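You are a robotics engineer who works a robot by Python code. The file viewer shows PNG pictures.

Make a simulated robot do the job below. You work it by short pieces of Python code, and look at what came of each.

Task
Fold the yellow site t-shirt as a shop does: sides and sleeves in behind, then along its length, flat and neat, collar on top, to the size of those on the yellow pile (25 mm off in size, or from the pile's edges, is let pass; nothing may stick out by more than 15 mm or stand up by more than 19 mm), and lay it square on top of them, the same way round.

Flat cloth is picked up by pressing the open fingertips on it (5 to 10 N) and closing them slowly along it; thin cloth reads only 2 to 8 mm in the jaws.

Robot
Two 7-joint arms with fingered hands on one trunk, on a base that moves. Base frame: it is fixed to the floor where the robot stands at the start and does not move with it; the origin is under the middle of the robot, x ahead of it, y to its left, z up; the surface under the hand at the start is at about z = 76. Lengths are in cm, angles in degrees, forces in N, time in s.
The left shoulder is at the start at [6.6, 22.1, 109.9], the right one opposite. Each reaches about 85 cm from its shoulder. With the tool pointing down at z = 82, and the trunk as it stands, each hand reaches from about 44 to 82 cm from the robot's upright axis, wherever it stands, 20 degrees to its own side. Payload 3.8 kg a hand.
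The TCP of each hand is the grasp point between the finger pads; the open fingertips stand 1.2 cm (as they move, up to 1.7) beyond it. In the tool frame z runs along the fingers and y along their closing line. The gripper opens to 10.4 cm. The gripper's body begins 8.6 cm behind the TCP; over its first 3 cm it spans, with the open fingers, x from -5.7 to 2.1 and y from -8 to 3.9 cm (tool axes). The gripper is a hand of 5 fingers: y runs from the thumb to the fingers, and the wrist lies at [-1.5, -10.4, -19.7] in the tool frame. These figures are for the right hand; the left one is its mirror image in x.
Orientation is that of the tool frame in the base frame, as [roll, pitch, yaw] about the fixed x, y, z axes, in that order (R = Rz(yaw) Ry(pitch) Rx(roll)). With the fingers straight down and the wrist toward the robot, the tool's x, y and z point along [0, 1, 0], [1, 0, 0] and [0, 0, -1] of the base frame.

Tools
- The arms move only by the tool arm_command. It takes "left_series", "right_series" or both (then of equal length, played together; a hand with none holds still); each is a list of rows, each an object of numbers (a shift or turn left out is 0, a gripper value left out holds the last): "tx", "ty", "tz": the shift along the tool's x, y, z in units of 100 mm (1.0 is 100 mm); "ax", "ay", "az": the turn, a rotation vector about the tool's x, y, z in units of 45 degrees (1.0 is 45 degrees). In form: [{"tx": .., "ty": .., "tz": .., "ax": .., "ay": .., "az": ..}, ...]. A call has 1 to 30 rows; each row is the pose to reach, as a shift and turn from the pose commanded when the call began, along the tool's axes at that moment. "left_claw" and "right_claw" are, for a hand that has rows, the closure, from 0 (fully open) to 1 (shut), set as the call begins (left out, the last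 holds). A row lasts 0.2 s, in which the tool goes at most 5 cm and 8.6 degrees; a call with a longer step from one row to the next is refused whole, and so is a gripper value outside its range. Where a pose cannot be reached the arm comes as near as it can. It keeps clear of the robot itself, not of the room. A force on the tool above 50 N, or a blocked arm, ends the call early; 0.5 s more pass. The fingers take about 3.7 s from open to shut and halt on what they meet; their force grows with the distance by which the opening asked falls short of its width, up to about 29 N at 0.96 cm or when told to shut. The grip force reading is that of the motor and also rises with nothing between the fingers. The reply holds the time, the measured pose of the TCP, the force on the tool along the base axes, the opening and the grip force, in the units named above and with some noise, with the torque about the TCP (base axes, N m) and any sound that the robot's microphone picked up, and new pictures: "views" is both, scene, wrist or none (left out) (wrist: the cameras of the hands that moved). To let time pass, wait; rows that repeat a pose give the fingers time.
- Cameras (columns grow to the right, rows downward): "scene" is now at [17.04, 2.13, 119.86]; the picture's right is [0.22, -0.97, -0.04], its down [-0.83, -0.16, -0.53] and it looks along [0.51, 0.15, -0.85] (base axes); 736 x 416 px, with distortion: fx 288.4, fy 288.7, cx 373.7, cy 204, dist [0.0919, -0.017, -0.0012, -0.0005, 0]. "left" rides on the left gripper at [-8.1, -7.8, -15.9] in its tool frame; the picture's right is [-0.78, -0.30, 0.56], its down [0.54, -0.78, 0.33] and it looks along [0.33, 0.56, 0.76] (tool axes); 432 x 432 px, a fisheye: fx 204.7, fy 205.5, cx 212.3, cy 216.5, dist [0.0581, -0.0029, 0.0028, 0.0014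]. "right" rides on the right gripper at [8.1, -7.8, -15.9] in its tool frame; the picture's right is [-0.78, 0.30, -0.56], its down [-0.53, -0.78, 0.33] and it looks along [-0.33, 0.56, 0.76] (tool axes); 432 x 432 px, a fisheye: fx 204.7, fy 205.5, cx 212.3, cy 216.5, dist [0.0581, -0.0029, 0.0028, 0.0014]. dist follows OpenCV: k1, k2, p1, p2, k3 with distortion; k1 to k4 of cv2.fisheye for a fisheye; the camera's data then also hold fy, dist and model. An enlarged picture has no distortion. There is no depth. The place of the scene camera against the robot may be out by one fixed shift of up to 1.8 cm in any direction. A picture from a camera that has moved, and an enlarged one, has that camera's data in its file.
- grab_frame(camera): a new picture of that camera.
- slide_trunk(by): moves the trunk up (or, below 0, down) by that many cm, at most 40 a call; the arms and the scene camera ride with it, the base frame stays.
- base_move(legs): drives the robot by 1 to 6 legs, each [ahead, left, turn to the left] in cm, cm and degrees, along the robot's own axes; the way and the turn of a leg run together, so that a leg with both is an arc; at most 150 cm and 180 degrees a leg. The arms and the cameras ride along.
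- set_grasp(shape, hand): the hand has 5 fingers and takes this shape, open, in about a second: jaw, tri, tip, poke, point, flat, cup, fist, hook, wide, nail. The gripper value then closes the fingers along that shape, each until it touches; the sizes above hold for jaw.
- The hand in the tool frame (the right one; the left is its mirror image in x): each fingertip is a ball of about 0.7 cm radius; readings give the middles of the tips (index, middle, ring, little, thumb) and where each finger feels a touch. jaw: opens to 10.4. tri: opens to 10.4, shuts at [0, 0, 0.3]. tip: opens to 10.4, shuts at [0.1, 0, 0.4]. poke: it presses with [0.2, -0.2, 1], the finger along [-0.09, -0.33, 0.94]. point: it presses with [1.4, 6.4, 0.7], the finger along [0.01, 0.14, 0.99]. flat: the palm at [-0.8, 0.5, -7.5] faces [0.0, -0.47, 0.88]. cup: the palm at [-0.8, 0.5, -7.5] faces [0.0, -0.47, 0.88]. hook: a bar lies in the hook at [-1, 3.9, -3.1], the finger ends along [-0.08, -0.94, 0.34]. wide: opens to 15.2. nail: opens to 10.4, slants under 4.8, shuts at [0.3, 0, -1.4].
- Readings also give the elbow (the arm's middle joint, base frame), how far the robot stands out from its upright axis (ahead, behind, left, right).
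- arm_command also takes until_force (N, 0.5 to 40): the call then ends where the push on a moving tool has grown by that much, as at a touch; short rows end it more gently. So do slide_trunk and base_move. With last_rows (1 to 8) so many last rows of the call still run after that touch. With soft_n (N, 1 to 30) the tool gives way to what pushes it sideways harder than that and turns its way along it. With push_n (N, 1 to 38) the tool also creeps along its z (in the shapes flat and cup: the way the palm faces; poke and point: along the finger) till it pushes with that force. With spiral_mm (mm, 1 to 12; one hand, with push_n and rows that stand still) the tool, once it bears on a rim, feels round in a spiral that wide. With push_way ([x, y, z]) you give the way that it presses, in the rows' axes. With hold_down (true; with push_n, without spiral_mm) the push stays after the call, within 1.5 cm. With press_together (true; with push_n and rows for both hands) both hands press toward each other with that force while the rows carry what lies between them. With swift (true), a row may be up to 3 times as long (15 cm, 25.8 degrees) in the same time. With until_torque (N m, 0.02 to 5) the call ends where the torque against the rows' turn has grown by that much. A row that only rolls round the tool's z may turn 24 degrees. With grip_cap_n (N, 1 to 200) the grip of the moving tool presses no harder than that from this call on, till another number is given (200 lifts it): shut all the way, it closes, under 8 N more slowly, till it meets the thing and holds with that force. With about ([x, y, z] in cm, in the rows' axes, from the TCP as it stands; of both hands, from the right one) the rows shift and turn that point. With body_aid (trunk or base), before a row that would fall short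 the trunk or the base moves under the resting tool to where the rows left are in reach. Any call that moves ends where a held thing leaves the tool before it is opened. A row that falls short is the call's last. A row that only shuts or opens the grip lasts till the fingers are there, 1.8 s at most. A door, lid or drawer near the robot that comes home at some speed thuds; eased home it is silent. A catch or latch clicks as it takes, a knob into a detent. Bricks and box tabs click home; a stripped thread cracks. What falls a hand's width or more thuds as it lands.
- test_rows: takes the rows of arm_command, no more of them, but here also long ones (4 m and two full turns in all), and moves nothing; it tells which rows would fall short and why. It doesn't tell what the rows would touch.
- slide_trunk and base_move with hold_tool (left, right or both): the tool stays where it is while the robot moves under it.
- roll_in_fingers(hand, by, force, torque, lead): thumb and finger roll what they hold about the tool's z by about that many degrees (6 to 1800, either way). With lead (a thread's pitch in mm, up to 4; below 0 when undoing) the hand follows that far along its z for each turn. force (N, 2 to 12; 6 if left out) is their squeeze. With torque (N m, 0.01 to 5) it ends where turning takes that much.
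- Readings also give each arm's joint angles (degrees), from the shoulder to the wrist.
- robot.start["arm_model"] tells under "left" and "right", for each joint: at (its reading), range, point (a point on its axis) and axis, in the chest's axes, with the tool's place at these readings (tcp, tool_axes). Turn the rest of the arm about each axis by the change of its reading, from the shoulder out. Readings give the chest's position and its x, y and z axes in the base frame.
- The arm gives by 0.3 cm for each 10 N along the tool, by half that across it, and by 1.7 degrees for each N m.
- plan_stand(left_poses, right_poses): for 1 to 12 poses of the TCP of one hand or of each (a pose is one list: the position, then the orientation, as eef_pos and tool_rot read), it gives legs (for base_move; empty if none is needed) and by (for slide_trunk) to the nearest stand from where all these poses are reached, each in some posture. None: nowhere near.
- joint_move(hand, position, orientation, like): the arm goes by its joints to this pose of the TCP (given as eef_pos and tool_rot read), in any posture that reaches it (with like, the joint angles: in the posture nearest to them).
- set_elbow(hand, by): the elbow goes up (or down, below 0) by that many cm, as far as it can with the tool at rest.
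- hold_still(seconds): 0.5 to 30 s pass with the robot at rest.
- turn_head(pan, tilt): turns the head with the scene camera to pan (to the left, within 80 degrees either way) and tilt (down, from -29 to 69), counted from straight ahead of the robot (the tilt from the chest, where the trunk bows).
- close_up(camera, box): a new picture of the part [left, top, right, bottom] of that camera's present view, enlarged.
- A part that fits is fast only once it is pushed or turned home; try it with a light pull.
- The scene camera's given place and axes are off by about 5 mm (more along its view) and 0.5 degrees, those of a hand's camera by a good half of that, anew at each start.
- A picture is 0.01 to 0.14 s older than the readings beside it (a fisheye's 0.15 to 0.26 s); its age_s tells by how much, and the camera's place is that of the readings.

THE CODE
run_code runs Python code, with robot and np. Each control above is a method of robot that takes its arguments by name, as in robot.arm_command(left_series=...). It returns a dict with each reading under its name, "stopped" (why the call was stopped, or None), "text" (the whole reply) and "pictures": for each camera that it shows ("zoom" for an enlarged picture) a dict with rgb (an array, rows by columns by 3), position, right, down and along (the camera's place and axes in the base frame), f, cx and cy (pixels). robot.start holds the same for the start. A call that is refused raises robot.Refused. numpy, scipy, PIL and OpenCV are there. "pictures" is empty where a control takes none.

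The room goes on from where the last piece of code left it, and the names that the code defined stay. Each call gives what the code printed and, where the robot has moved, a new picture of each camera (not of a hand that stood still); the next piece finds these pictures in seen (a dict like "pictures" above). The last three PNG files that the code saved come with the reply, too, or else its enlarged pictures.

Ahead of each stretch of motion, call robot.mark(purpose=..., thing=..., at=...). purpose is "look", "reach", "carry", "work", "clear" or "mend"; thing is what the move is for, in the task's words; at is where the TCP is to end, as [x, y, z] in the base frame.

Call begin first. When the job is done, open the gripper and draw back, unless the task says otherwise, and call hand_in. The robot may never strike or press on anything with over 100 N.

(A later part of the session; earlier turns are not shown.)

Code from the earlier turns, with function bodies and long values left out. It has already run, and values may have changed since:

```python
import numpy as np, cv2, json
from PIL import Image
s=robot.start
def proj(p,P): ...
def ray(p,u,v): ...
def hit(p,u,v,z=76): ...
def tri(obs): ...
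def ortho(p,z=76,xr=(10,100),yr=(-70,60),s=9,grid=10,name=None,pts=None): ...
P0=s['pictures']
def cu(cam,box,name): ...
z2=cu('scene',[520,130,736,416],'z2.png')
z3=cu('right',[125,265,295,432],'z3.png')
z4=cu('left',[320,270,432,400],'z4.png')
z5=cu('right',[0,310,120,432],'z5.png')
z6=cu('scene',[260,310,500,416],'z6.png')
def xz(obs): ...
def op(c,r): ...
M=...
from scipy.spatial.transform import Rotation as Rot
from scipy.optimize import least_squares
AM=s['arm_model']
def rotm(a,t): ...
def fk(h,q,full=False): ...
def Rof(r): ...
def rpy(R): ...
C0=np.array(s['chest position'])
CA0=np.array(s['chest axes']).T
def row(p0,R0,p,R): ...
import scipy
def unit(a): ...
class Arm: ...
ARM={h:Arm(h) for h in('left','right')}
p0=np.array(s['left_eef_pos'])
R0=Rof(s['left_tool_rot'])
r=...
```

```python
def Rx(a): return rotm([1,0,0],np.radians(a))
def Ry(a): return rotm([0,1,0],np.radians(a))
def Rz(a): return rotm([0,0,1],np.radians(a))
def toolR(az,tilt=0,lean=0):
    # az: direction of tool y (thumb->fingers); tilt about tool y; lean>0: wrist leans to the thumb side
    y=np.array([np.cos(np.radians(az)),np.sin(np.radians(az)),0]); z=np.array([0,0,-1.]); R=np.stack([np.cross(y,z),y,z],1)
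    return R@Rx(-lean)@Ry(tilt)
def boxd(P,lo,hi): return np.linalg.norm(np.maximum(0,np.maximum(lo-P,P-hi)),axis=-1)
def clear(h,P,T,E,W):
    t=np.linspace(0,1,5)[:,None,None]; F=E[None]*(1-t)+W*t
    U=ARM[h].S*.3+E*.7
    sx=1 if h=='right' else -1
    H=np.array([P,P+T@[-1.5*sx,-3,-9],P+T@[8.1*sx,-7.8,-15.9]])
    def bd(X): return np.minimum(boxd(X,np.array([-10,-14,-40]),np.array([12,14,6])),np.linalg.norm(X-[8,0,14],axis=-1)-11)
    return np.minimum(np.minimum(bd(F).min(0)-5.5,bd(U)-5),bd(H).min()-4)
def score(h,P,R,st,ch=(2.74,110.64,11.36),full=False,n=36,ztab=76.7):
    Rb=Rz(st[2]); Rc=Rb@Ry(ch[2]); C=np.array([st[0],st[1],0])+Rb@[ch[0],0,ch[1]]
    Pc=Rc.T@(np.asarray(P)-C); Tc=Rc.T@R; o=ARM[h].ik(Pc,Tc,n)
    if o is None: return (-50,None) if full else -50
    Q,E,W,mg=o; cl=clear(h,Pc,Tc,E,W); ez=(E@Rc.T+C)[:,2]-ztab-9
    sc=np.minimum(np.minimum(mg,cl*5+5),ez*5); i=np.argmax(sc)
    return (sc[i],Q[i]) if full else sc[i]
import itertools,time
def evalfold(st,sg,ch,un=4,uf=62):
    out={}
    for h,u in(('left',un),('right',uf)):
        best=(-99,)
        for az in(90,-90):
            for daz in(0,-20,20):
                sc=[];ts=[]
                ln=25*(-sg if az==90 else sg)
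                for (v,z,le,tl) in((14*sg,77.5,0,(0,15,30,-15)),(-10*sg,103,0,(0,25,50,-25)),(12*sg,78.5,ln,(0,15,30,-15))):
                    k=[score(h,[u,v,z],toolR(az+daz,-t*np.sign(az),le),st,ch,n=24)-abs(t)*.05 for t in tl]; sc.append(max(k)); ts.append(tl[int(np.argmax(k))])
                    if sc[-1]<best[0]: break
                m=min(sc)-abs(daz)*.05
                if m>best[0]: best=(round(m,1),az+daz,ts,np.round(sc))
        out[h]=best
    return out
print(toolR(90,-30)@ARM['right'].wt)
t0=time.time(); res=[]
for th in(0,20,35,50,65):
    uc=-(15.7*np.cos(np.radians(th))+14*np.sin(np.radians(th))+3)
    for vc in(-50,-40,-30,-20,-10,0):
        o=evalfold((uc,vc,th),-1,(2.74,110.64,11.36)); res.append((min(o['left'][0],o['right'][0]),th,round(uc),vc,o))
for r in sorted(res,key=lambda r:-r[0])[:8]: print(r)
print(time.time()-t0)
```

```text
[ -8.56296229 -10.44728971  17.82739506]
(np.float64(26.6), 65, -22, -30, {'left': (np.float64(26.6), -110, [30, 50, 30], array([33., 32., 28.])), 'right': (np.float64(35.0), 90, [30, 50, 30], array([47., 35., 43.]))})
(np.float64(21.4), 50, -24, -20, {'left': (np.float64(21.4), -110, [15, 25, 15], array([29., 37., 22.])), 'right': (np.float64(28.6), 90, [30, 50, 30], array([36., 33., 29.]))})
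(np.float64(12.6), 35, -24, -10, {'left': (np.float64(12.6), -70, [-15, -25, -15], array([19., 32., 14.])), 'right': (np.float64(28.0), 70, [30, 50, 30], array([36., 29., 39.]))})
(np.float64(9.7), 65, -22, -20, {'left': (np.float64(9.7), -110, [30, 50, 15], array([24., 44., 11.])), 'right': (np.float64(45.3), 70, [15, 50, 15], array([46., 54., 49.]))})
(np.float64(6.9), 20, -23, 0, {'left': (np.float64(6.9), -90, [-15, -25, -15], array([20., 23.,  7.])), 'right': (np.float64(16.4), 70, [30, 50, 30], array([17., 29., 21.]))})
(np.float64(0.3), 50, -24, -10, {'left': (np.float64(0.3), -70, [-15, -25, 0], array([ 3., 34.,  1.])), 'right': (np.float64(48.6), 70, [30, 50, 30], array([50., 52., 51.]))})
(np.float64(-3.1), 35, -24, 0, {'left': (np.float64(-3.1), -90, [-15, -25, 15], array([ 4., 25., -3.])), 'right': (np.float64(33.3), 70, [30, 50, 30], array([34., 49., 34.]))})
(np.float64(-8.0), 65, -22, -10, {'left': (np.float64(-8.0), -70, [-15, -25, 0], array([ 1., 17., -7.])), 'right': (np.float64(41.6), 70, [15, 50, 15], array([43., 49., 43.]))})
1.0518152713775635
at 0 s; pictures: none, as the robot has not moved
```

```python
def tl_(h,t): return t if h=='right' else -t   # t>0: index side low (wrist leans toward the index side)
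for h in('right','left'):
    R=toolR(90,tl_(h,30)); f=np.array(s[h+'_fingertips'])@R.T; print(h,f[:,2].round(1),(R@ARM[h].wt).round(1))
def tl_(h,t): return -t if h=='right' else t
for h in('right','left'):
    R=toolR(90,tl_(h,30)); f=np.array(s[h+'_fingertips'])@R.T; print(h,f[:,2].round(1),(R@ARM[h].wt).round(1))
def evalfold(st,sg,ch,un=4,uf=62):
    out={}
    for h,u in(('left',un),('right',uf)):
        best=(-99,)
        for az in(90,-90):
            for daz in(0,-15,15):
                sc=[];ts=[]
                ln=25*(-sg if az==90 else sg)
                for (v,z,le,tl,pen) in((14*sg,77.5,0,(0,10,20,30),.5),(-10*sg,103,0,(0,20,40,-20,-40),.2),(12*sg,78.5,ln,(0,15,30,-15),.3)):
                    k=[min(25,score(h,[u,v,z],toolR(az+daz,tl_(h,t),le),st,ch,n=24))-abs(t)*pen for t in tl]; sc.append(max(k)); ts.append(tl[int(np.argmax(k))])
                    if sc[-1]<best[0]: break
                m=min(sc)-abs(daz)*.2
                if m>best[0]: best=(round(float(m),1),az+daz,ts,np.round(sc).tolist())
        out[h]=best
    return out
for ch in((2.74,110.64,11.36),(5.8,105.6,16),(8.8,100.6,21)):
  for sg in(-1,1):
    res=[]
    for th in(35,45,55,65,75,90):
        uc=-(15.7*np.cos(np.radians(th))+14*np.sin(np.radians(th))+3)
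        for vc in range(-50,0,5):
            o=evalfold((uc,vc,th),sg,ch); res.append((min(o['left'][0],o['right'][0]),th,round(uc),vc,o))
    print(ch,sg)
    for r in sorted(res,key=lambda r:-r[0])[:4]: print('  ',r)
```

```text
right [-0.  -0.9 -1.4 -0.5 -0.2] [ 11.2 -10.4  16.3]
left [ 0.  -0.9 -1.4 -0.5 -0.2] [-11.2 -10.5  16.3]
right [-0.6  0.2  1.4  3.8 -0.1] [ -8.6 -10.4  17.8]
left [-0.6  0.2  1.3  3.7 -0.2] [  8.6 -10.5  17.8]
(2.74, 110.64, 11.36) -1
   (17.0, 75, -21, -35, {'left': (17.0, -90, [10, 40, 15], [18.0, 17.0, 17.0]), 'right': (17.0, 90, [10, 40, 15], [20.0, 17.0, 20.0])})
   (15.5, 75, -21, -30, {'left': (15.5, -90, [10, 20, 30], [16.0, 21.0, 16.0]), 'right': (17.0, 90, [10, 40, 15], [20.0, 17.0, 20.0])})
   (14.5, 65, -22, -30, {'left': (19.7, -90, [0, 20, 15], [22.0, 21.0, 20.0]), 'right': (14.5, 90, [20, 40, 15], [15.0, 14.0, 16.0])})
   (13.7, 65, -22, -25, {'left': (13.7, -90, [10, 0, 15], [19.0, 23.0, 14.0]), 'right': (15.0, 90, [20, 40, 15], [15.0, 17.0, 17.0])})
(2.74, 110.64, 11.36) 1
   (2.3, 75, -21, -20, {'left': (2.3, -90, [10, 0, 30], [18.0, 2.0, 16.0]), 'right': (14.1, 90, [20, 20, 30], [14.0, 21.0, 16.0])})
   (2.1, 65, -22, -15, {'left': (2.1, -105, [0, 0, 15], [22.0, 5.0, 20.0]), 'right': (9.2, 90, [30, 20, 30], [10.0, 21.0, 9.0])})
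   (0.3, 55, -23, -5, {'left': (0.3, -90, [0, 0, 0], [25.0, 0.0, 25.0]), 'right': (10.0, 90, [30, 20, 30], [10.0, 21.0, 15.0])})
   (-0.7, 65, -22, -10, {'left': (-0.7, -90, [0, 0, 0], [25.0, -1.0, 25.0]), 'right': (15.0, 90, [20, 20, 30], [15.0, 21.0, 16.0])})
(5.8, 105.6, 16) -1
   (17.0, 65, -22, -30, {'left': (17.3, -90, [0, 20, 15], [22.0, 21.0, 17.0]), 'right': (17.0, 90, [10, 40, 15], [20.0, 17.0, 20.0])})
   (16.0, 55, -23, -25, {'left': (16.0, -90, [0, 0, 0], [25.0, 24.0, 16.0]), 'right': (16.9, 90, [10, 40, 15], [17.0, 17.0, 20.0])})
   (15.9, 75, -21, -35, {'left': (15.9, -90, [10, 20, 30], [18.0, 17.0, 16.0]), 'right': (17.0, 90, [10, 40, 15], [20.0, 17.0, 20.0])})
   (10.8, 90, -17, -40, {'left': (10.8, -75, [20, 40, 30], [14.0, 14.0, 14.0]), 'right': (17.0, 90, [0, 40, 0], [25.0, 17.0, 25.0])})
(5.8, 105.6, 16) 1
   (4.0, 55, -23, -15, {'left': (4.0, -90, [0, -20, 0], [25.0, 4.0, 25.0]), 'right': (6.2, 90, [30, 20, 30], [10.0, 21.0, 6.0])})
   (0.5, 75, -21, -25, {'left': (0.5, -105, [20, 0, 30], [15.0, 4.0, 12.0]), 'right': (15.0, 90, [20, 20, 30], [15.0, 21.0, 16.0])})
   (0.2, 65, -22, -20, {'left': (0.2, -90, [0, -20, 0], [25.0, 0.0, 25.0]), 'right': (12.5, 90, [20, 20, 30], [13.0, 21.0, 15.0])})
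   (-1.2, 45, -24, -5, {'left': (-1.2, -90, [0, -20, 0], [25.0, -1.0, 25.0]), 'right': (10.0, 90, [30, 40, 30], [10.0, 17.0, 16.0])})
(8.8, 100.6, 21) -1
   (14.9, 75, -21, -40, {'left': (14.9, -90, [10, 40, 15], [20.0, 17.0, 15.0]), 'right': (14.9, 90, [0, 40, 0], [25.0, 15.0, 25.0])})
   (11.3, 65, -22, -35, {'left': (18.1, -90, [0, 20, 0], [25.0, 19.0, 18.0]), 'right': (11.3, 90, [10, 40, 15], [20.0, 11.0, 20.0])})
   (9.2, 75, -21, -35, {'left': (9.2, -90, [10, 40, 0], [17.0, 17.0, 9.0]), 'right': (17.0, 90, [0, 40, 0], [25.0, 17.0, 25.0])})
   (7.8, 65, -22, -30, {'left': (7.8, -105, [10, 40, 0], [18.0, 17.0, 11.0]), 'right': (17.0, 90, [0, 40, 15], [22.0, 17.0, 20.0])})
(8.8, 100.6, 21) 1
   (7.2, 75, -21, -30, {'left': (7.2, -90, [10, 0, 15], [20.0, 7.0, 18.0]), 'right': (15.0, 90, [20, 20, 30], [15.0, 21.0, 16.0])})
   (2.3, 65, -22, -25, {'left': (2.3, -105, [0, 0, 15], [25.0, 5.0, 20.0]), 'right': (15.0, 90, [20, 20, 30], [15.0, 21.0, 15.0])})
   (-0.7, 90, -17, -35, {'left': (-0.7, -75, [30, 0, 30], [8.0, 2.0, 10.0]), 'right': (15.0, 90, [20, 20, 30], [15.0, 21.0, 16.0])})
   (-1.0, 35, -24, -5, {'left': (-1.0, -90, [0, -40, -15], [15.0, -1.0, 20.0]), 'right': (10.0, 90, [30, 40, 30], [10.0, 17.0, 15.0])})
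at 0 s; pictures: none, as the robot has not moved
```

```python
robot.mark(purpose='look',thing='yellow pile',at=s['right_eef_pos'])
r=robot.turn_head(pan=-50,tilt=45); print(r['text'])
S1=r['pictures']['scene']; print({a:b for a,b in S1.items() if a!='rgb'})
Image.fromarray(S1['rgb']).resize((1472,832),Image.LANCZOS).save('a.png')
ortho(S1,z=76.8,xr=(10,100),yr=(-70,40),name='o1.png')
```

```text
time_s: 1.7
left_eef_pos: [41.61, 28.4, 105.33]
left_tool_rot: [179.6, 0.1, 90.3]
left_wrist_force: [0.1, 0.0, 0.0]
left_wrist_torque: [0.0, 0.01, 0.0]
left_finger_gap: 10.37
left_grasp_force: 0.1
left_shape: jaw
left_fingertips: [[-0.59, 5.8, 0.31], [1.1, 5.91, 0.37], [2.67, 6.03, 0.04], [4.29, 5.67, -1.85], [0.04, -5.92, 0.2]]
left_joint angles: [51.0, 76.9, -4.1, 134.3, 79.2, -98.0, 44.5]
left_elbow: [13.3, 50.5, 106.5]
right_eef_pos: [49.96, -11.08, 106.35]
right_tool_rot: [179.9, -0.3, 89.6]
right_wrist_force: [0.1, 0.2, 0.2]
right_wrist_torque: [-0.03, 0.02, -0.01]
right_finger_gap: 10.37
right_grasp_force: 0.1
right_shape: jaw
right_fingertips: [[0.59, 5.82, 0.35], [-1.11, 5.87, 0.38], [-2.78, 5.86, 0.04], [-4.3, 5.68, -1.93], [-0.03, -5.86, 0.18]]
right_joint angles: [107.2, 45.5, -67.7, 116.5, -109.7, 98.4, -114.3]
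right_elbow: [28.8, -41.01, 113.3]
trunk travel left (down, up): [-18.2, 27.5]
robot x, y, heading: [0.01, -0.09, 0.1]
stands out: [58.0, 34.0, 58.0, 48.0]
chest position: [2.74, 0.01, 110.64]
chest axes: [[0.9804, 0.0, -0.1969], [0.0, 1.0, 0.0], [0.1969, 0.0, 0.9804]]
head pan, tilt: [-50.0, 45.0]
{'position': array([ 14.15,  -7.39, 120.74]), 'right': array([-0.7508, -0.643 ,  0.1508]), 'down': array([-0.5853,  0.5419, -0.6032]), 'along': array([ 0.3061, -0.5412, -0.7832]), 'f': 288.4, 'cx': 373.7, 'cy': 204.0, 'fy': 288.7, 'dist': array([ 0.0919, -0.017 , -0.0012, -0.0005,  0.    ]), 'model': 'radial', 'age_s': 0.045}
at 2 s; pictures: scene, a.png, o1.png
```

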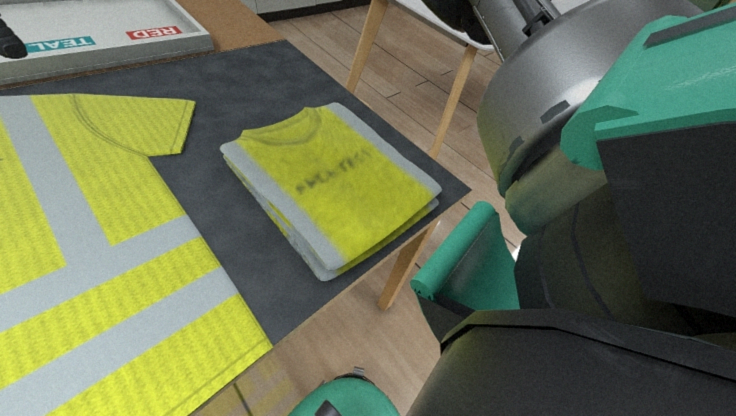

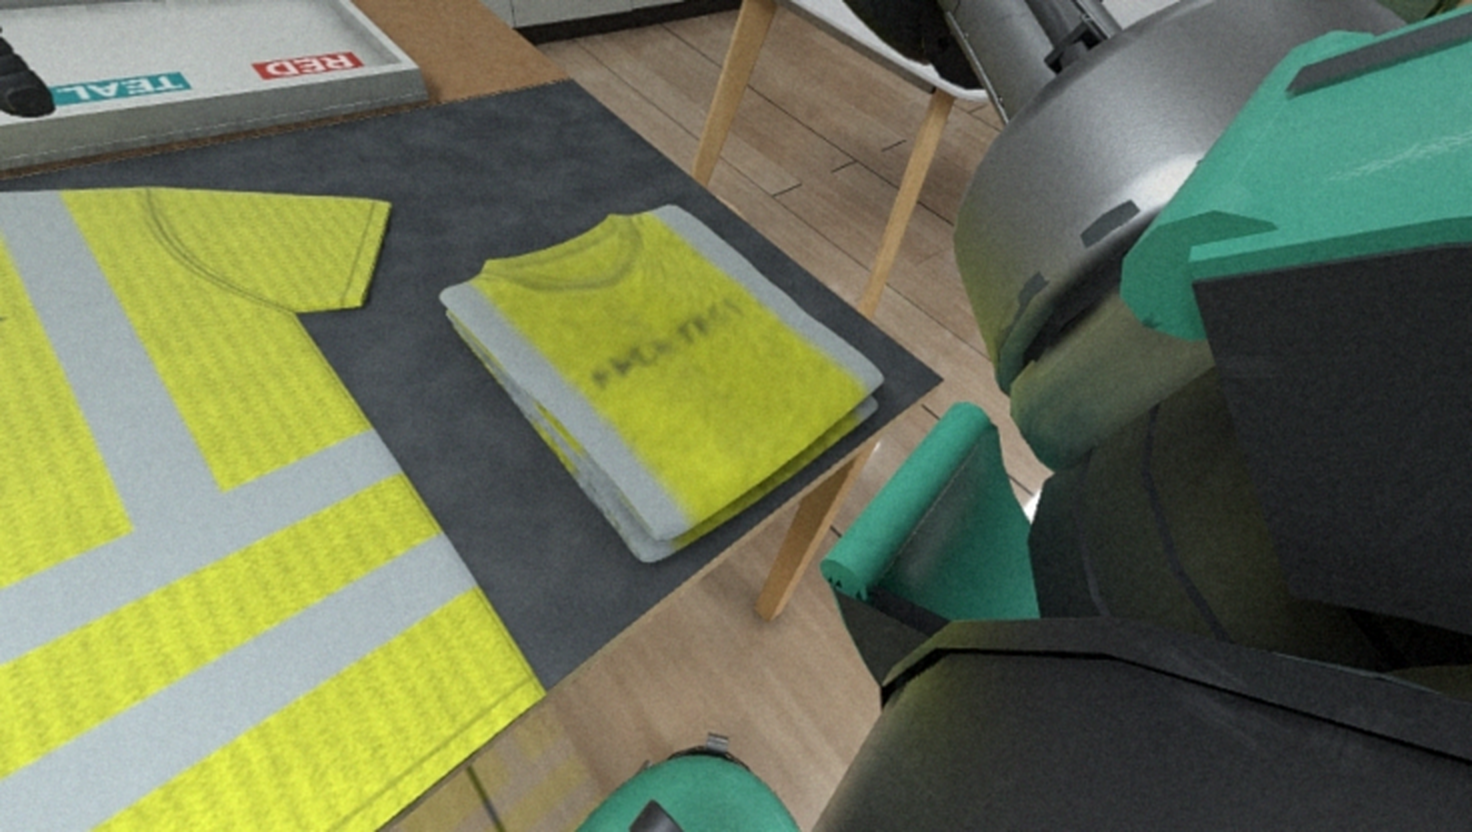

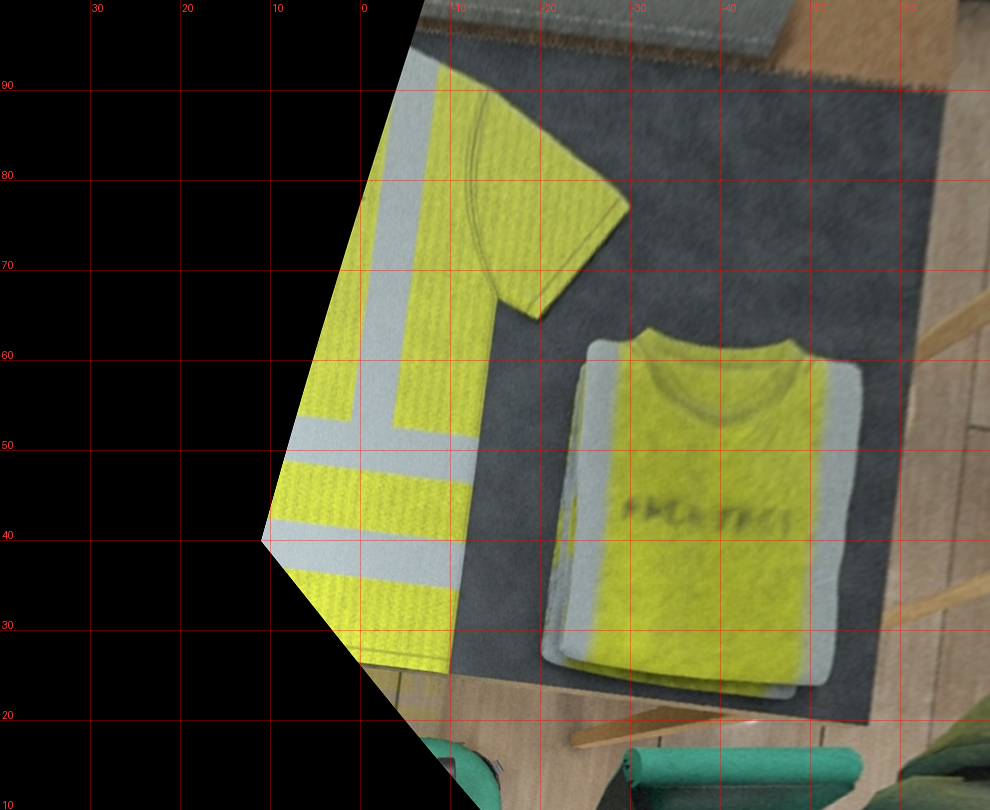

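```python
obs=[]
for k,v in M.items():
    for cam,q in zip(('scene','right','left'),v):
        if q: obs.append((k,cam,P0[cam],op(*q)))
for k,cam,q in [('Rband2','scene',(585,419)),('Rband2','right',(593,433)),('Rband2','left',(594,422)),('Lband2','scene',(297,384)),('Lband2','right',(315,396)),('Lband2','left',(317,385)),('corner','right',(1062,730))]:
    obs.append((k,cam,P0[cam],op(*q)))
def op1(c,r): return np.array([100-r/9,40-c/9,76.8])
for k,q in [('Rarm',(498,298)),('Rsl_bot',(538,320)),('Rsl_top',(630,206)),('Rband',(351,421)),('Rband2',(393,426)),('hemR',(449,673)),('corner',(869,725))]:
    obs.append((k,'scene',S1,op1(*q)))
OB=[]; tiles=[]
for k,cam,p,X in obs:
    sc=20; im=np.array(ortho(p,z=X[2],xr=(X[0]-3,X[0]+3.001),yr=(X[1]-3,X[1]+3.001),s=sc,grid=0))
    f=im.astype('f4'); g=(f[...,1]-f[...,2]) if 'band' in k else (f[...,0] if k=='corner' else f[...,1])
    g=cv2.GaussianBlur(g,(0,0),2)
    c=cv2.cornerSubPix(g,np.array([[[59.5,59.5]]],'f4'),(35,35),(8,8),(3,40,.01))[0,0]
    if np.hypot(*(c-59.5))>15: c=np.array([59.5,59.5])
    Y=X+[-(c[1]-59.5)/sc,-(c[0]-59.5)/sc,0]; u,v,_=proj(p,Y); OB.append((k,cam,p,float(u),float(v)))
    cv2.circle(im,(int(c[0]),int(c[1])),3,(255,0,0),1); tiles.append(im[:120,:120])
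while len(tiles)%11: tiles.append(tiles[0]*0)
Image.fromarray(np.vstack([np.hstack(tiles[i:i+11]) for i in range(0,len(tiles),11)])).save('t.png')
def corr(p,e,sh=None):
    q=dict(p); B=np.stack([p['right'],p['down'],p['along']],1); B2=B@Rot.from_rotvec(np.radians(e[3:6])).as_matrix()
    q['position']=np.array(p['position'])+B@e[:3]+(0 if sh is None else sh); q['right'],q['down'],q['along']=B2.T; return q
names=sorted({o[0] for o in OB})
def unpack(x): return {'scene':x[:6],'left':x[6:12],'right':x[12:18]},x[18:21],x[21],x[22:].reshape(-1,2)
def resid(x):
    E,sh,z,XY=unpack(x); r=[]
    for k,cam,p,u,v in OB:
        a,b,_=proj(corr(p,E[cam],sh if cam=='scene' else None),[*XY[names.index(k)],z]); r+=[(a-u)/.5,(b-v)/.5]
    return np.r_[r,E['scene']/[.3,.3,.5,.35,.35,.35],E['left']/[.3,.3,.3,.35,.35,.35],E['right']/[.3,.3,.3,.35,.35,.35],sh/.9,(z-76)/1]
x0=np.r_[np.zeros(21),76.5,np.concatenate([[o[3][:2] for o in obs if o[0]==k][0] for k in names])]
sol=least_squares(resid,x0,loss='soft_l1'); E_,SH,ZT,XY=unpack(sol.x)
print({k:v.round(2) for k,v in E_.items()},SH.round(2),ZT,np.sqrt(np.mean(resid(sol.x)[:2*len(OB)]**2)))
PT=dict(zip(names,XY)); print({k:v.round(1).tolist() for k,v in PT.items()})
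for a,b in(('Larm','Rarm'),('Lsl_top','Rsl_top'),('Lsl_bot','Rsl_bot'),('hemL','hemR'),('Lband2','Rband2'),('Lband','Rband'),('hemL','corner')):
    d=PT[a]-PT[b]; print(a,np.linalg.norm(d).round(2),np.degrees(np.arctan2(-d[0],d[1])).round(2),((PT[a]+PT[b])/2).round(2))
```

```text
{'scene': array([ 0.15, -0.11,  1.17,  0.07, -0.1 ,  0.36]), 'left': array([ 0.06,  0.15, -0.29, -0.29,  0.18,  0.17]), 'right': array([-0.07, -0.31,  0.17,  0.17,  0.02,  0.05])} [ 0.12 -1.02 -0.59] 76.78272132181736 0.5852814152209309
{'Larm': [72.7, 32.2], 'Lband': [55.6, 20.2], 'Lband2': [56.2, 24.8], 'Lsl_bot': [71.5, 37.0], 'Lsl_top': [86.0, 44.0], 'Rarm': [66.1, -17.0], 'Rband': [52.8, -1.0], 'Rband2': [52.2, -5.6], 'Rsl_bot': [63.7, -21.2], 'Rsl_top': [76.0, -31.5], 'corner': [19.6, -56.6], 'hemL': [31.6, 37.5], 'hemR': [25.5, -11.4]}
Larm 49.61 -7.66 [69.44  7.59]
Lsl_top 76.18 -7.57 [81.01  6.27]
Lsl_bot 58.78 -7.6 [67.61  7.89]
hemL 49.35 -7.09 [28.55 13.05]
Lband2 30.65 -7.57 [54.19  9.63]
Lband 21.36 -7.7 [54.2   9.57]
hemL 94.91 -7.23 [25.62 -9.55]
at 2 s; pictures: t.png
```

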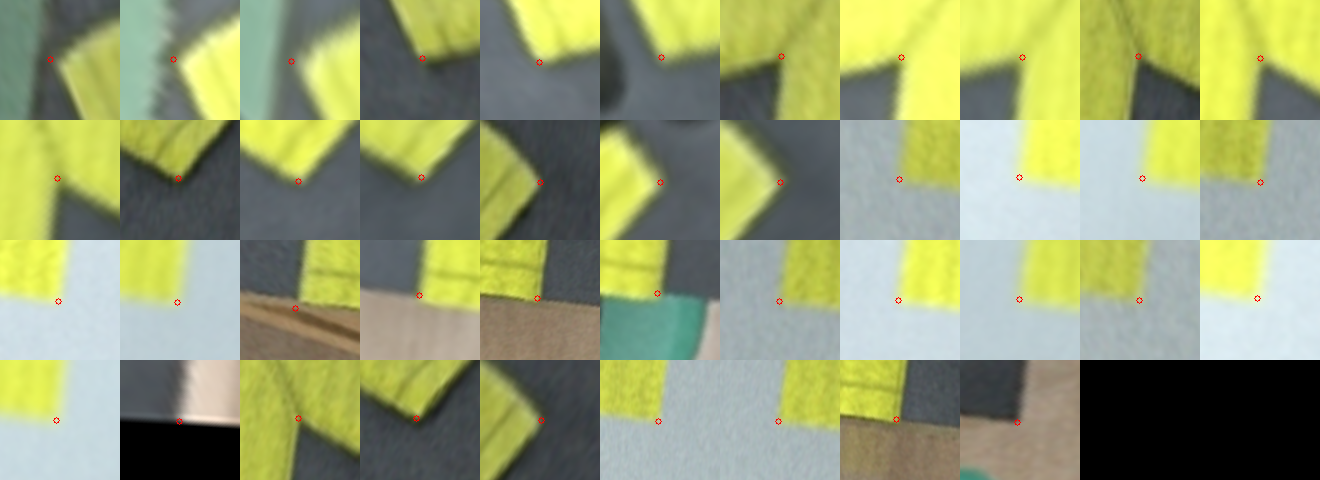

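```python
ANG=-7.6; O=np.array([28.55,13.05,0]); RT=Rz(ANG)
def toB(P): return O+np.asarray(P,float)@RT.T
def toT(P): return (np.asarray(P,float)-O)@RT
HEAD=[0.1]
def TP(p,cam,heading=None):
    hd=HEAD[0] if heading is None else heading
    q=corr(p,E_[cam],Rz(hd)@SH if cam=='scene' else None)
    q['position']=toT(q['position'])
    for a in('right','down','along'): q[a]=RT.T@q[a]
    return q
T0={c:TP(P0[c],c) for c in P0}; T1=TP(S1,'scene')
ortho(T0['scene'],z=ZT,xr=(-5,78),yr=(-50,45),s=12,grid=5,name='o1.png')
a=ortho(T1,z=80.5,xr=(-5,45),yr=(-72,-30),s=14,grid=5); b=ortho(T0['right'],z=80.5,xr=(-5,45),yr=(-72,-30),s=14,grid=5)
Image.fromarray(np.hstack([np.array(a),np.array(b)])).save('o2.png')
zp=cu('scene',[205,85,465,295],'z.png'); TZP=TP(zp,'scene')
print(tri([(TP(z2,'scene'),570,29),(T1,243,130)]),tri([(TP(z2,'scene'),722,56),(T1,305,107.5),(TP(z3,'right'),304,61)]))
```

```text
(array([ 37.1303282 , -40.41828766,  79.15686039]), [0.01, 0.01]) (array([ 38.14071398, -55.24354356,  78.78237598]), [0.13, 0.13, 0.23])
at 2 s; pictures: o1.png, o2.png, z.png
```

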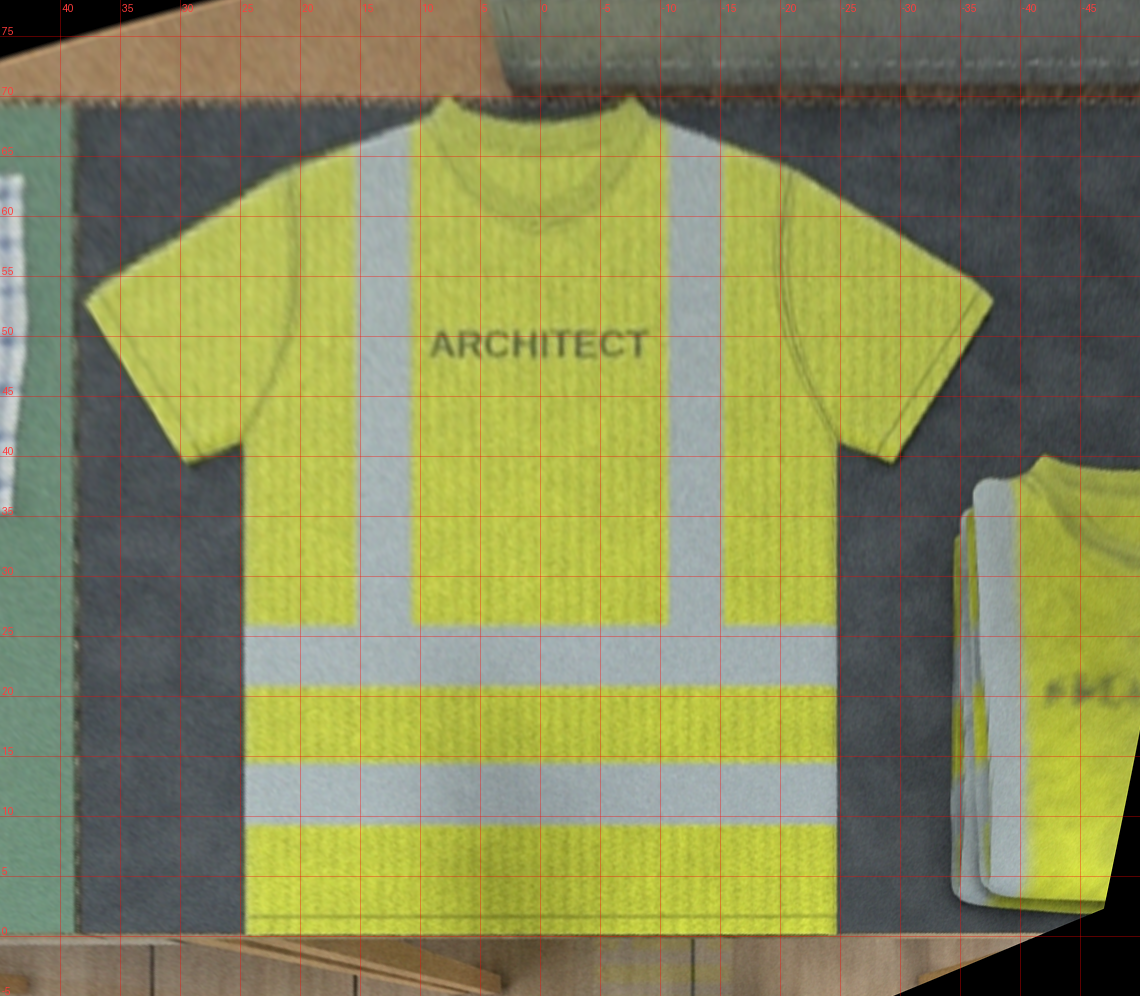

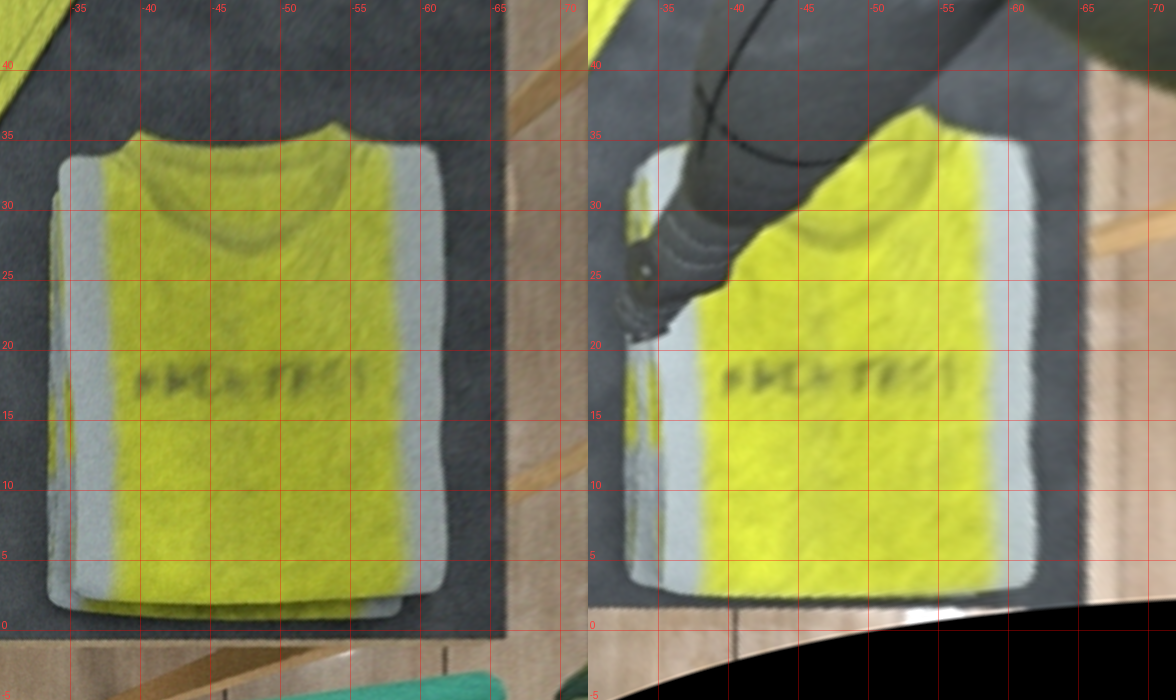

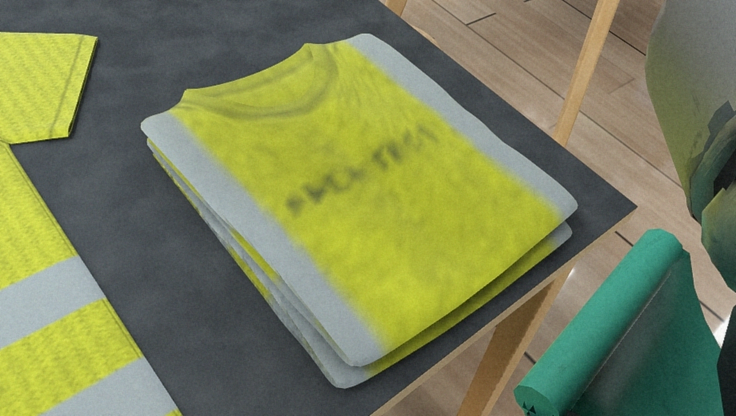

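```python
CH=(2.74,110.64,11.36); UN,UF=2.8,63.3; c=6
print(toT([0,0,0]))
WP={'pick1':(14,77.5,0),'top1':(c-14.5,102,0),'end1':(c+11.5,78.5,-20),'pick2':(c-14,77.5,0),'top2':(c+10,101,0),'end2':(c-11.5,78.5,25)}
for th in(60,66,72,78):
  uc=-(15.7*np.cos(np.radians(th))+14*np.sin(np.radians(th))+3)
  for dv in(-24,-28,-32,-36):
    st=(uc,c+dv,th); line=''
    for h,u,az in(('left',UN,-90),('right',UF,90)):
        line+=' | '
        for k,(v,z,ln) in WP.items():
            tls=(0,10,15,20,25,30) if 'top' not in k else (0,10,20,30,40,-10,-20)
            sc=[score(h,[u,v,z],toolR(az,tl_(h,t),ln*np.sign(az)),st,CH,n=48) for t in tls]
            ok=[i for i,x in enumerate(sc) if x>=12]; i=ok[0] if ok else int(np.argmax(sc))
            line+='%3d(%3d) '%(tls[i],sc[i])
    print(th,round(uc),dv,line)
```

```text
[-26.57325778 -16.71128274   0.        ]
60 -23 -24  |   0( 36) -20( 11)   0( 26)   0( 23)   0( 29)   0( 15)  |   0(-50)  20( 28)   0(-50)  20( 25)  40( 25)  20( 15) 
60 -23 -28  |   0( 35) -10( 16)   0( 19)   0( 27)   0( 24)   0( 20)  |   0(-50)  20( 25)   0(-50)  20( 21)  40(  2)  20( 13) 
60 -23 -32  |   0( 33)   0( 21)  10( 18)   0( 30)   0( 19)   0( 24)  |   0(-50)  20( 20)   0(-50)  20( 15)   0(-50)  25( 22) 
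60 -23 -36  |   0( 29)   0( 33)  25( 19)   0( 33)   0( 12)   0( 28)  |   0(-50)  30( 35)   0(-50)  25( 19)   0(-50)  25( 16) 
66 -22 -24  |   0( 28) -10(  8)   0( 20)   0( 18)   0( 26)  10( 15)  |  30( 17)  20( 35)   0(-50)  15( 23)  30( 19)  20( 24) 
66 -22 -28  |   0( 27) -10( 15)  10( 23)   0( 22)   0( 22)   0( 15)  |   0(-50)  20( 34)   0(-50)  15( 21)  40( 26)  20( 24) 
66 -22 -32  |   0( 25)   0( 20)  20( 21)   0( 24)   0( 16)   0( 19)  |   0(-50)  20( 31)   0(-50)  15( 16)  40(  5)  20( 22) 
66 -22 -36  |   0( 20)   0( 26)  30(  9)   0( 27)  10( 19)   0( 23)  |   0(-50)  20( 26)   0(-50)  20( 22)   0(-50)  20( 18) 
72 -21 -24  |   0( 21) -10(  7)  10( 21)   0( 14)   0( 20)  10( 10)  |  25( 23)  10( 21)   0(-50)  10( 20)  30( 33)  15( 20) 
72 -21 -28  |   0( 19) -10( 10)  10( 12)   0( 17)   0( 17)  10( 16)  |  30( 21)  10( 20)   0(-50)  10( 19)  30( 22)  15( 22) 
72 -21 -32  |   0( 16)   0( 19)  25( 14)   0( 19)  10( 21)   0( 14)  |   0(-50)  10( 17)   0(-50)  10( 15)  40( 28)  15( 21) 
72 -21 -36  |  10( 20)   0( 21)   0(-50)   0( 21)  10( 13)   0( 17)  |   0(-50)  20( 36)   0(-50)  15( 23)  40(  6)  15( 18) 
78 -20 -24  |   0( 15) -10(  3)  10( 12)  10( 16)   0( 14)  10(  4)  |  15( 15)  10( 29)  30( 20)  10( 28)  20( 26)  10( 14) 
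78 -20 -28  |   0( 12)   0(  6)  20( 14)   0( 13)  10( 19)  10( 13)  |  20( 15)  10( 29)   0(-50)  10( 28)  20( 13)  10( 17) 
78 -20 -32  |  10( 17)   0( 14)  30(  4)   0( 14)  10( 15)  10( 17)  |  30( 23)  10( 28)   0(-50)  10( 26)  30( 24)  10( 18) 
78 -20 -36  |  15( 15)   0( 16)   0(-50)   0( 16)  20( 18)   0( 13)  |   0(-50)  10( 24)   0(-50)  10( 22)  40( 28)  10( 16)
at 2 s; pictures: none, as the robot has not moved
```

```python
def rng(h,u,z,az,ln,tls,st,ch,thr=10):
    vs=np.arange(-5,62,2.); ok=[]
    for v in vs:
        ok.append(any(score(h,[u,st[1]+v,z],toolR(a,tl_(h,t),ln*np.sign(a)),st,ch,n=30)>=thr for t in tls for a in az))
    ok=np.array(ok); return (int(vs[ok].min()),int(vs[ok].max())) if ok.any() else None
for ch in((2.74,110.64,11.36),(5.8,105.6,16),(8.8,100.6,21)):
  for th in(45,55,65,75):
    uc=-(15.7*np.cos(np.radians(th))+14*np.sin(np.radians(th))+3); st=(uc,0,th)
    print(ch[1],th,'near: pick',rng('left',3,77.5,(-90,),0,(0,10),st,ch),'end-',rng('left',3,78.5,(-90,),25,(0,15),st,ch),'end+',rng('left',3,78.5,(-90,),-20,(0,15,25),st,ch),'top',rng('left',3,101,(-90,),0,(-20,0,20),st,ch),
     '| far: pick',rng('right',62.5,77.5,(90,),0,(10,20),st,ch),rng('right',62.5,77.5,(75,),0,(10,20),st,ch),'end+',rng('right',62.5,78.5,(90,),-20,(10,30),st,ch),rng('right',62.5,78.5,(70,),-20,(10,30),st,ch),'end-',rng('right',62.5,78.5,(90,),25,(10,25),st,ch),'top',rng('right',62.5,101,(90,),0,(20,40),st,ch))
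```

```text
110.64 45 near: pick (-3, 57) end- (7, 61) end+ (-5, 53) top (-3, 59) | far: pick None (-5, 13) end+ (-5, 11) (-5, 11) end- None top (-5, 27)
110.64 55 near: pick (1, 53) end- (9, 61) end+ (-5, 49) top (5, 57) | far: pick (-5, 15) (-5, 23) end+ (-5, 21) (-5, 19) end- (-3, 23) top (-5, 33)
110.64 65 near: pick (3, 49) end- (11, 61) end+ (-3, 45) top (15, 53) | far: pick (-5, 27) (-5, 31) end+ (-5, 29) (-5, 27) end- (-5, 33) top (-5, 41)
110.64 75 near: pick (7, 45) end- (15, 57) end+ (1, 41) top (15, 49) | far: pick (-5, 35) (-5, 39) end+ (-5, 35) (-5, 33) end- (-5, 43) top (-5, 47)
105.6 45 near: pick (3, 61) end- (11, 61) end+ (-3, 59) top (15, 61) | far: pick (-5, 17) (-5, 23) end+ (-5, 21) (-5, 19) end- (-5, 27) top (-5, 31)
105.6 55 near: pick (5, 57) end- (13, 61) end+ (-1, 55) top (15, 57) | far: pick (-5, 27) (-5, 31) end+ (-5, 27) (-5, 25) end- (-5, 35) top (-5, 37)
105.6 65 near: pick (7, 53) end- (15, 61) end+ (1, 51) top (15, 53) | far: pick (-5, 35) (-5, 39) end+ (-5, 35) (-5, 33) end- (-5, 43) top (-5, 43)
105.6 75 near: pick (9, 49) end- (19, 61) end+ (5, 47) top (21, 51) | far: pick (-5, 43) (-5, 45) end+ (-5, 41) (-5, 39) end- (-5, 49) top (-5, 51)
100.6 45 near: pick (9, 61) end- (21, 61) end+ (3, 61) top (21, 59) | far: pick (-5, 27) (-5, 31) end+ (-5, 27) (-5, 25) end- (-5, 37) top (-5, 33)
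100.6 55 near: pick (9, 61) end- (21, 61) end+ (3, 59) top (17, 57) | far: pick (-5, 35) (-5, 37) end+ (-5, 33) (-5, 31) end- (-5, 43) top (-5, 39)
100.6 65 near: pick (11, 57) end- (21, 61) end+ (5, 55) top (19, 55) | far: pick (-5, 41) (-5, 43) end+ (-5, 39) (-5, 37) end- (-5, 49) top (-5, 45)
100.6 75 near: pick (15, 53) end- (23, 61) end+ (9, 51) top (25, 51) | far: pick (-5, 47) (-5, 49) end+ (-5, 45) (-5, 43) end- (-5, 55) top (-5, 51)
at 2 s; pictures: none, as the robot has not moved
```

```python
np.set_printoptions(suppress=True,linewidth=200)
ST=(-20.7,-19,76); c=4.5
WL={'pre':([UN,14,95],0,0),'pick1':([UN,14,77.5],5,0),'top1':([UN+.6,c-8,96],0,0),'end1':([UN,c+11.3,78.5],10,20),'pick2':([UN,c-14,77.5],5,0),'top2':([UN,c+8,99],5,0),'end2':([UN,c-11.3,78.5],10,-15)}
WR={'pre':([UF,12,95],20,0),'pick1':([UF,14,77.5],20,0),'top1':([UF,c-14.5,102],20,0),'end1':([UF,c+11.3,78.5],30,-15),'pick2':([UF,c-14,77.5],12,0),'top2':([UF,c+10,101],25,0),'end2':([UF,c-11.3,78.5],15,25)}
def allsol(h,P,R,st,ch=CH,n=72):
    Rb=Rz(st[2]); Rc=Rb@Ry(ch[2]); C=np.array([st[0],st[1],0])+Rb@[ch[0],0,ch[1]]
    Pc=Rc.T@(np.asarray(P)-C); Tc=Rc.T@R; o=ARM[h].ik(Pc,Tc,n)
    if o is None: return None
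    Q,E,W,mg=o; cl=clear(h,Pc,Tc,E,W); Ew=E@Rc.T+C; sc=np.minimum(np.minimum(mg,cl*5+5),(Ew[:,2]-86)*5)
    return Q,Ew,sc,mg,cl
for h,W,az in(('left',WL,-90),('right',WR,90)):
    for k,(P,t,ln) in W.items():
        o=allsol(h,P,toolR(az,tl_(h,t),ln),ST)
        if o is None: print(h,k,None); continue
        Q,Ew,sc,mg,cl=o
        for sgn in(1,-1):
            m=np.where(Q[:,5]*sgn>0,sc,-99); i=np.argmax(m)
            if m[i]>0: print(h,k,Q[i].round(),Ew[i].round(),'mg %.0f cl %.1f'%(mg[i],cl[i]))
```

```text
left pre [107.  -5. -89.  67. -48.  95.  89.] [-28.  19. 113.] mg 18 cl 7.0
left pre [107.  -5. -89.  67. 132. -95. -91.] [-28.  19. 113.] mg 18 cl 7.0
left pick1 [ 83.  -3. -89.  67. -70.  85.  80.] [-30.  19. 101.] mg 20 cl 8.2
left pick1 [  83.   -3.  -89.   67.  110.  -85. -100.] [-30.  19. 101.] mg 20 cl 8.2
left top1 [114. -10. -89.  90. -43.  75. 109.] [-26.  18. 116.] mg 13 cl 4.3
left top1 [114. -10. -89.  90. 137. -75. -71.] [-26.  18. 116.] mg 13 cl 4.3
left end1 [ 82.  -7. -89.  45. -50.  95.  63.] [-28.  17. 100.] mg 16 cl 7.3
left end1 [  82.   -7.  -89.   45.  130.  -95. -117.] [-28.  17. 100.] mg 16 cl 7.3
left pick2 [ 67.  -9. -90.  97. -92.  78. 115.] [-28.  14.  94.] mg 14 cl 4.6
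left pick2 [ 67.  -9. -90.  97.  88. -78. -65.] [-28.  14.  94.] mg 14 cl 4.6
left top2 [113.  -1. -89.  73. -42.  90.  89.] [-30.  20. 116.] mg 22 cl 7.2
left top2 [113.  -1. -89.  73. 138. -90. -91.] [-30.  20. 116.] mg 22 cl 7.2
left end2 [  68.   -9.  -90.  104. -107.   83.  120.] [-27.  14.  94.] mg 14 cl 2.8
left end2 [ 68.  -9. -90. 104.  73. -83. -60.] [-27.  14.  94.] mg 14 cl 2.8
right pre [-20. 113.  -2.  48. -25.  45. 107.] [ 30. -16. 118.] mg 32 cl 21.9
right pre [-25. 105.  21.  48. 131. -50. -65.] [ 31. -18. 115.] mg 32 cl 22.7
right pick1 [  98.   69. -128.   34.  -19.   36.   94.] [ 31. -12. 107.] mg 18 cl 21.6
right pick1 [  87.   71. -103.   34.  142.  -38.  -80.] [ 31. -13. 106.] mg 18 cl 21.7
right top1 [101. 108. -68.  60. -75.  76. 110.] [ 28. -31. 111.] mg 39 cl 23.1
right top1 [101. 108. -68.  60. 105. -76. -70.] [ 28. -31. 111.] mg 39 cl 23.1
right end1 [  99.   65. -118.   38.  -66.   37.  121.] [ 31. -10. 108.] mg 22 cl 21.0
right end1 [  99.   65. -118.   38.  114.  -37.  -59.] [ 31. -10. 108.] mg 22 cl 21.0
right pick2 [-37. 107. -42.  44.  48.  57.  57.] [ 32. -19. 113.] mg 28 cl 23.1
right pick2 [ -37.  107.  -42.   44. -132.  -57. -123.] [ 32. -19. 113.] mg 28 cl 23.1
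right top2 [-18. 114.   9.  48. -41.  47. 116.] [ 30. -16. 119.] mg 32 cl 21.7
right top2 [-21. 110.  20.  48. 127. -50. -61.] [ 31. -16. 118.] mg 32 cl 22.1
right end2 [-36.  94. -30.  39.  58.  66.  46.] [ 31. -23. 108.] mg 23 cl 23.6
right end2 [ -36.   94.  -30.   39. -122.  -66. -134.] [ 31. -23. 108.] mg 23 cl 23.6
at 2 s; pictures: none, as the robot has not moved
```

```python
from scipy.spatial.transform import Slerp
from scipy.interpolate import PchipInterpolator
LAST=dict(r); 
def upd(r):
    global LAST
    if 'left_eef_pos' in r: LAST=dict(r); HEAD[0]=r['robot x, y, heading'][2]
    return r
upd(robot.hold_still.__self__.start if False else dict(s))
def poseT(h,r=None):
    r=r or LAST; return toT(r[h+'_eef_pos']),RT.T@Rof(r[h+'_tool_rot'])
def stand(r=None):
    x,y,a=(r or LAST)['robot x, y, heading']; p=toT([x,y,0]); return (p[0],p[1],a-ANG)
def emul(P,R,st):
    # pose given in the table frame for a robot at st -> same pose relative to the robot where it stands now
    n=stand(); D=Rz(n[2]-st[2]); return np.array([n[0],n[1],0])+D@(np.asarray(P,float)-[st[0],st[1],0]),D@R
def TR(h,az,t=0,ln=0): return toolR(az,tl_(h,t),ln)
def paths(W,step=3.5,dang=7.,nmin=2,ease=True,n=None):
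    # W: {hand:[(P,R),...]} waypoints in the table frame (equal counts); returns {hand:[(P,R) per row]}
    W={h:[poseT(h)]+[(np.asarray(P,float),R) for P,R in w] for h,w in W.items()}; K=len(next(iter(W.values())))
    d=[max(max(np.linalg.norm(w[i+1][0]-w[i][0])/step,np.degrees(Rot.from_matrix(w[i][1].T@w[i+1][1]).magnitude())/dang) for w in W.values())+1e-3 for i in range(K-1)]
    t=np.r_[0,np.cumsum(d)]; N=n or max(nmin,int(np.ceil(t[-1]+(2 if ease else 0))))
    w=np.ones(N)
    if ease and N>=5: w[[0,-1]]=.4; w[[1,-2]]=.75
    tt=np.minimum(np.cumsum(w)/w.sum()*t[-1],t[-1]); out={}
    for h,w in W.items():
        Pp=PchipInterpolator(t,np.array([a for a,b in w]))(tt); Rr=Slerp(t,Rot.from_matrix(np.array([b for a,b in w])))(tt).as_matrix(); out[h]=list(zip(Pp,Rr))
    return out
def rows(pp): return {h+'_series':[row(*poseT(h),P,R) for P,R in w] for h,w in pp.items()}
def test(pp):
    t=robot.test_rows(**rows(pp))['text']; return '\n'.join(l for l in t.split('\n') if 'fingertips at' not in l)
def show(r):
    print('t',r['time_s'],'stopped:',r['stopped'],'stand',np.round(stand(r),1),'chest',r['chest position'][2])
    for h in('left','right'):
        P,R=poseT(h,r); print(' ',h,P.round(2),'z-axis',R[:,2].round(2),'F',(RT.T@r[h+'_wrist_force']).round(1),'gap',r[h+'_finger_gap'],'grip',r[h+'_grasp_force'],'q',np.round(r[h+'_joint angles']))
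    known=set(s.keys())
    for k,v in r.items():
        if k not in known: print('  ',k,':',v)
def go(pp,**kw):
    r=upd(robot.arm_command(**rows(pp),**kw)); show(r); return r
EL={k:emul(P,TR('left',-90,t,ln),ST) for k,(P,t,ln) in WL.items()}; ER={k:emul(P,TR('right',90,t,ln),ST) for k,(P,t,ln) in WR.items()}
print(EL['pre'][0],toB(EL['pre'][0]),toB(ER['pre'][0]),poseT('left'),rpy(RT@EL['pre'][1]))
midL=(toT([52,8,102]),RT.T@toolR(-83)); midR=(toT([56,-42,102]),RT.T@TR('right',7,10))
pp=paths({'left':[midL,EL['pre']],'right':[midR,ER['pre']]},dang=7.8); print(len(pp['left']),test(pp))
seq=['pre','pick1','top1','end1','pre','pick2','top2','end2']
print(test({'left':[midL]+[EL[k] for k in seq],'right':[midR]+[ER[k] for k in seq]}))
```

```text
[ 12.79898111 -26.43214202  95.        ] [ 37.74072928 -14.84269697  95.        ] [ 50.53969346 -74.00718392  95.        ] (array([ 10.92505152,  16.94374956, 105.33      ]), array([[-0.13744434,  0.99048365,  0.00715488],
       [ 0.99050795,  0.13745327, -0.00076919],
       [-0.00174533,  0.00698125, -0.99997411]])) [180.    0.  -75.9]
24 right hand would fall short: row 13, 14, 15, 16, 17, 18, 19, 20, 21, 22, 23, 24 (row 13: joint 7 at its end (1 is at the shoulder); short by 0.6 cm and 0.0 degrees; another posture of the arm reaches the last pose; with body_aid the robot looks for a place from which the rows are in reach)
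right hand would fall short: row 2, 3, 4, 5, 6, 7, 8, 9 (row 2: joint 7 at its end (1 is at the shoulder); short by 30.7 cm and 11.0 degrees; another posture of the arm reaches the last pose; with body_aid the robot looks for a place from which the rows are in reach)
at 2 s; pictures: scene
```

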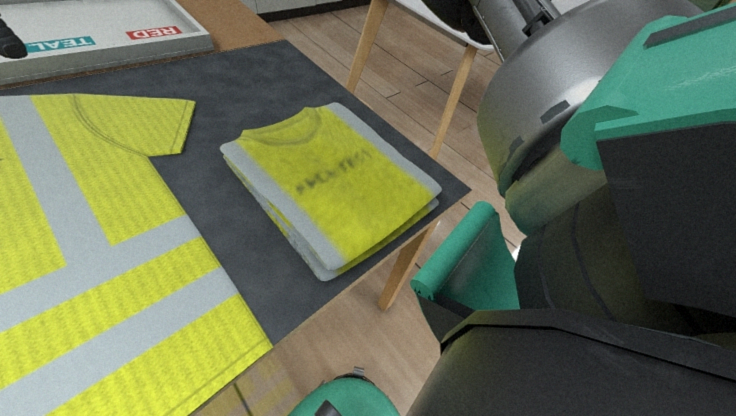

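```python
robot.mark(purpose='reach',thing='yellow t-shirt, left fold line at the hem',at=toB(EL['pre'][0]).round(1).tolist())
pp=paths({'left':[midL,EL['pre']]},dang=7.8)
r=go(pp,left_claw=0.47,views='none')
robot.mark(purpose='reach',thing='yellow t-shirt, left fold line at the shoulder',at=toB(ER['pre'][0]).round(1).tolist())
try:
    r=upd(robot.joint_move(hand='right',position=toB(ER['pre'][0]).tolist(),orientation=rpy(RT@ER['pre'][1]).tolist(),like=[95,85,-80,48,115,-55,-70])); show(r)
except robot.Refused as e: print('refused',e)
```

```text
t 6.4 stopped: None stand [-26.6 -16.8   7.7] chest 110.52
  left [ 18.18 -19.17  97.05] z-axis [-0.03 -0.02 -1.  ] F [12.3 10.  -1.7] gap 5.51 grip 0.0 q [  94.    7.  -67.   71.  114. -100.  -73.]
  right [ 24.14 -21.27 106.25] z-axis [-0.  0. -1.] F [-12.3 -10.2   2.1] gap 10.39 grip 0.1 q [ 107.   46.  -67.  117. -109.   98. -115.]
   left_touch : [None, None, [2.55, 3.07, -8.71], None, None]
   left hand out of reach, approached as far as the arm can : row 21 (row 21: the arm would meet the other arm; short by 2.2 cm and 6.0 degrees)
   right_touch : [None, None, None, None, [-0.76, -7.03, -0.13]]
   left joints allow a turn about the tool's z of : [0.0, -220.0]
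t 11.7 stopped: None stand [-26.6 -16.8   7.7] chest 110.58
  left [ 17.93 -19.54  97.2 ] z-axis [-0.  0. -1.] F [ 0.  -0.2  0.1] gap 5.51 grip 0.1 q [  94.    6.  -67.   72.  113. -100.  -73.]
  right [ 33.28 -83.43  94.93] z-axis [ 0.13 -0.32 -0.94] F [-0.1 -0.2  0.4] gap 10.39 grip 0.1 q [ 96.  81. -73.  48. 100. -60. -59.]
at 12 s; pictures: scene, right, left
```

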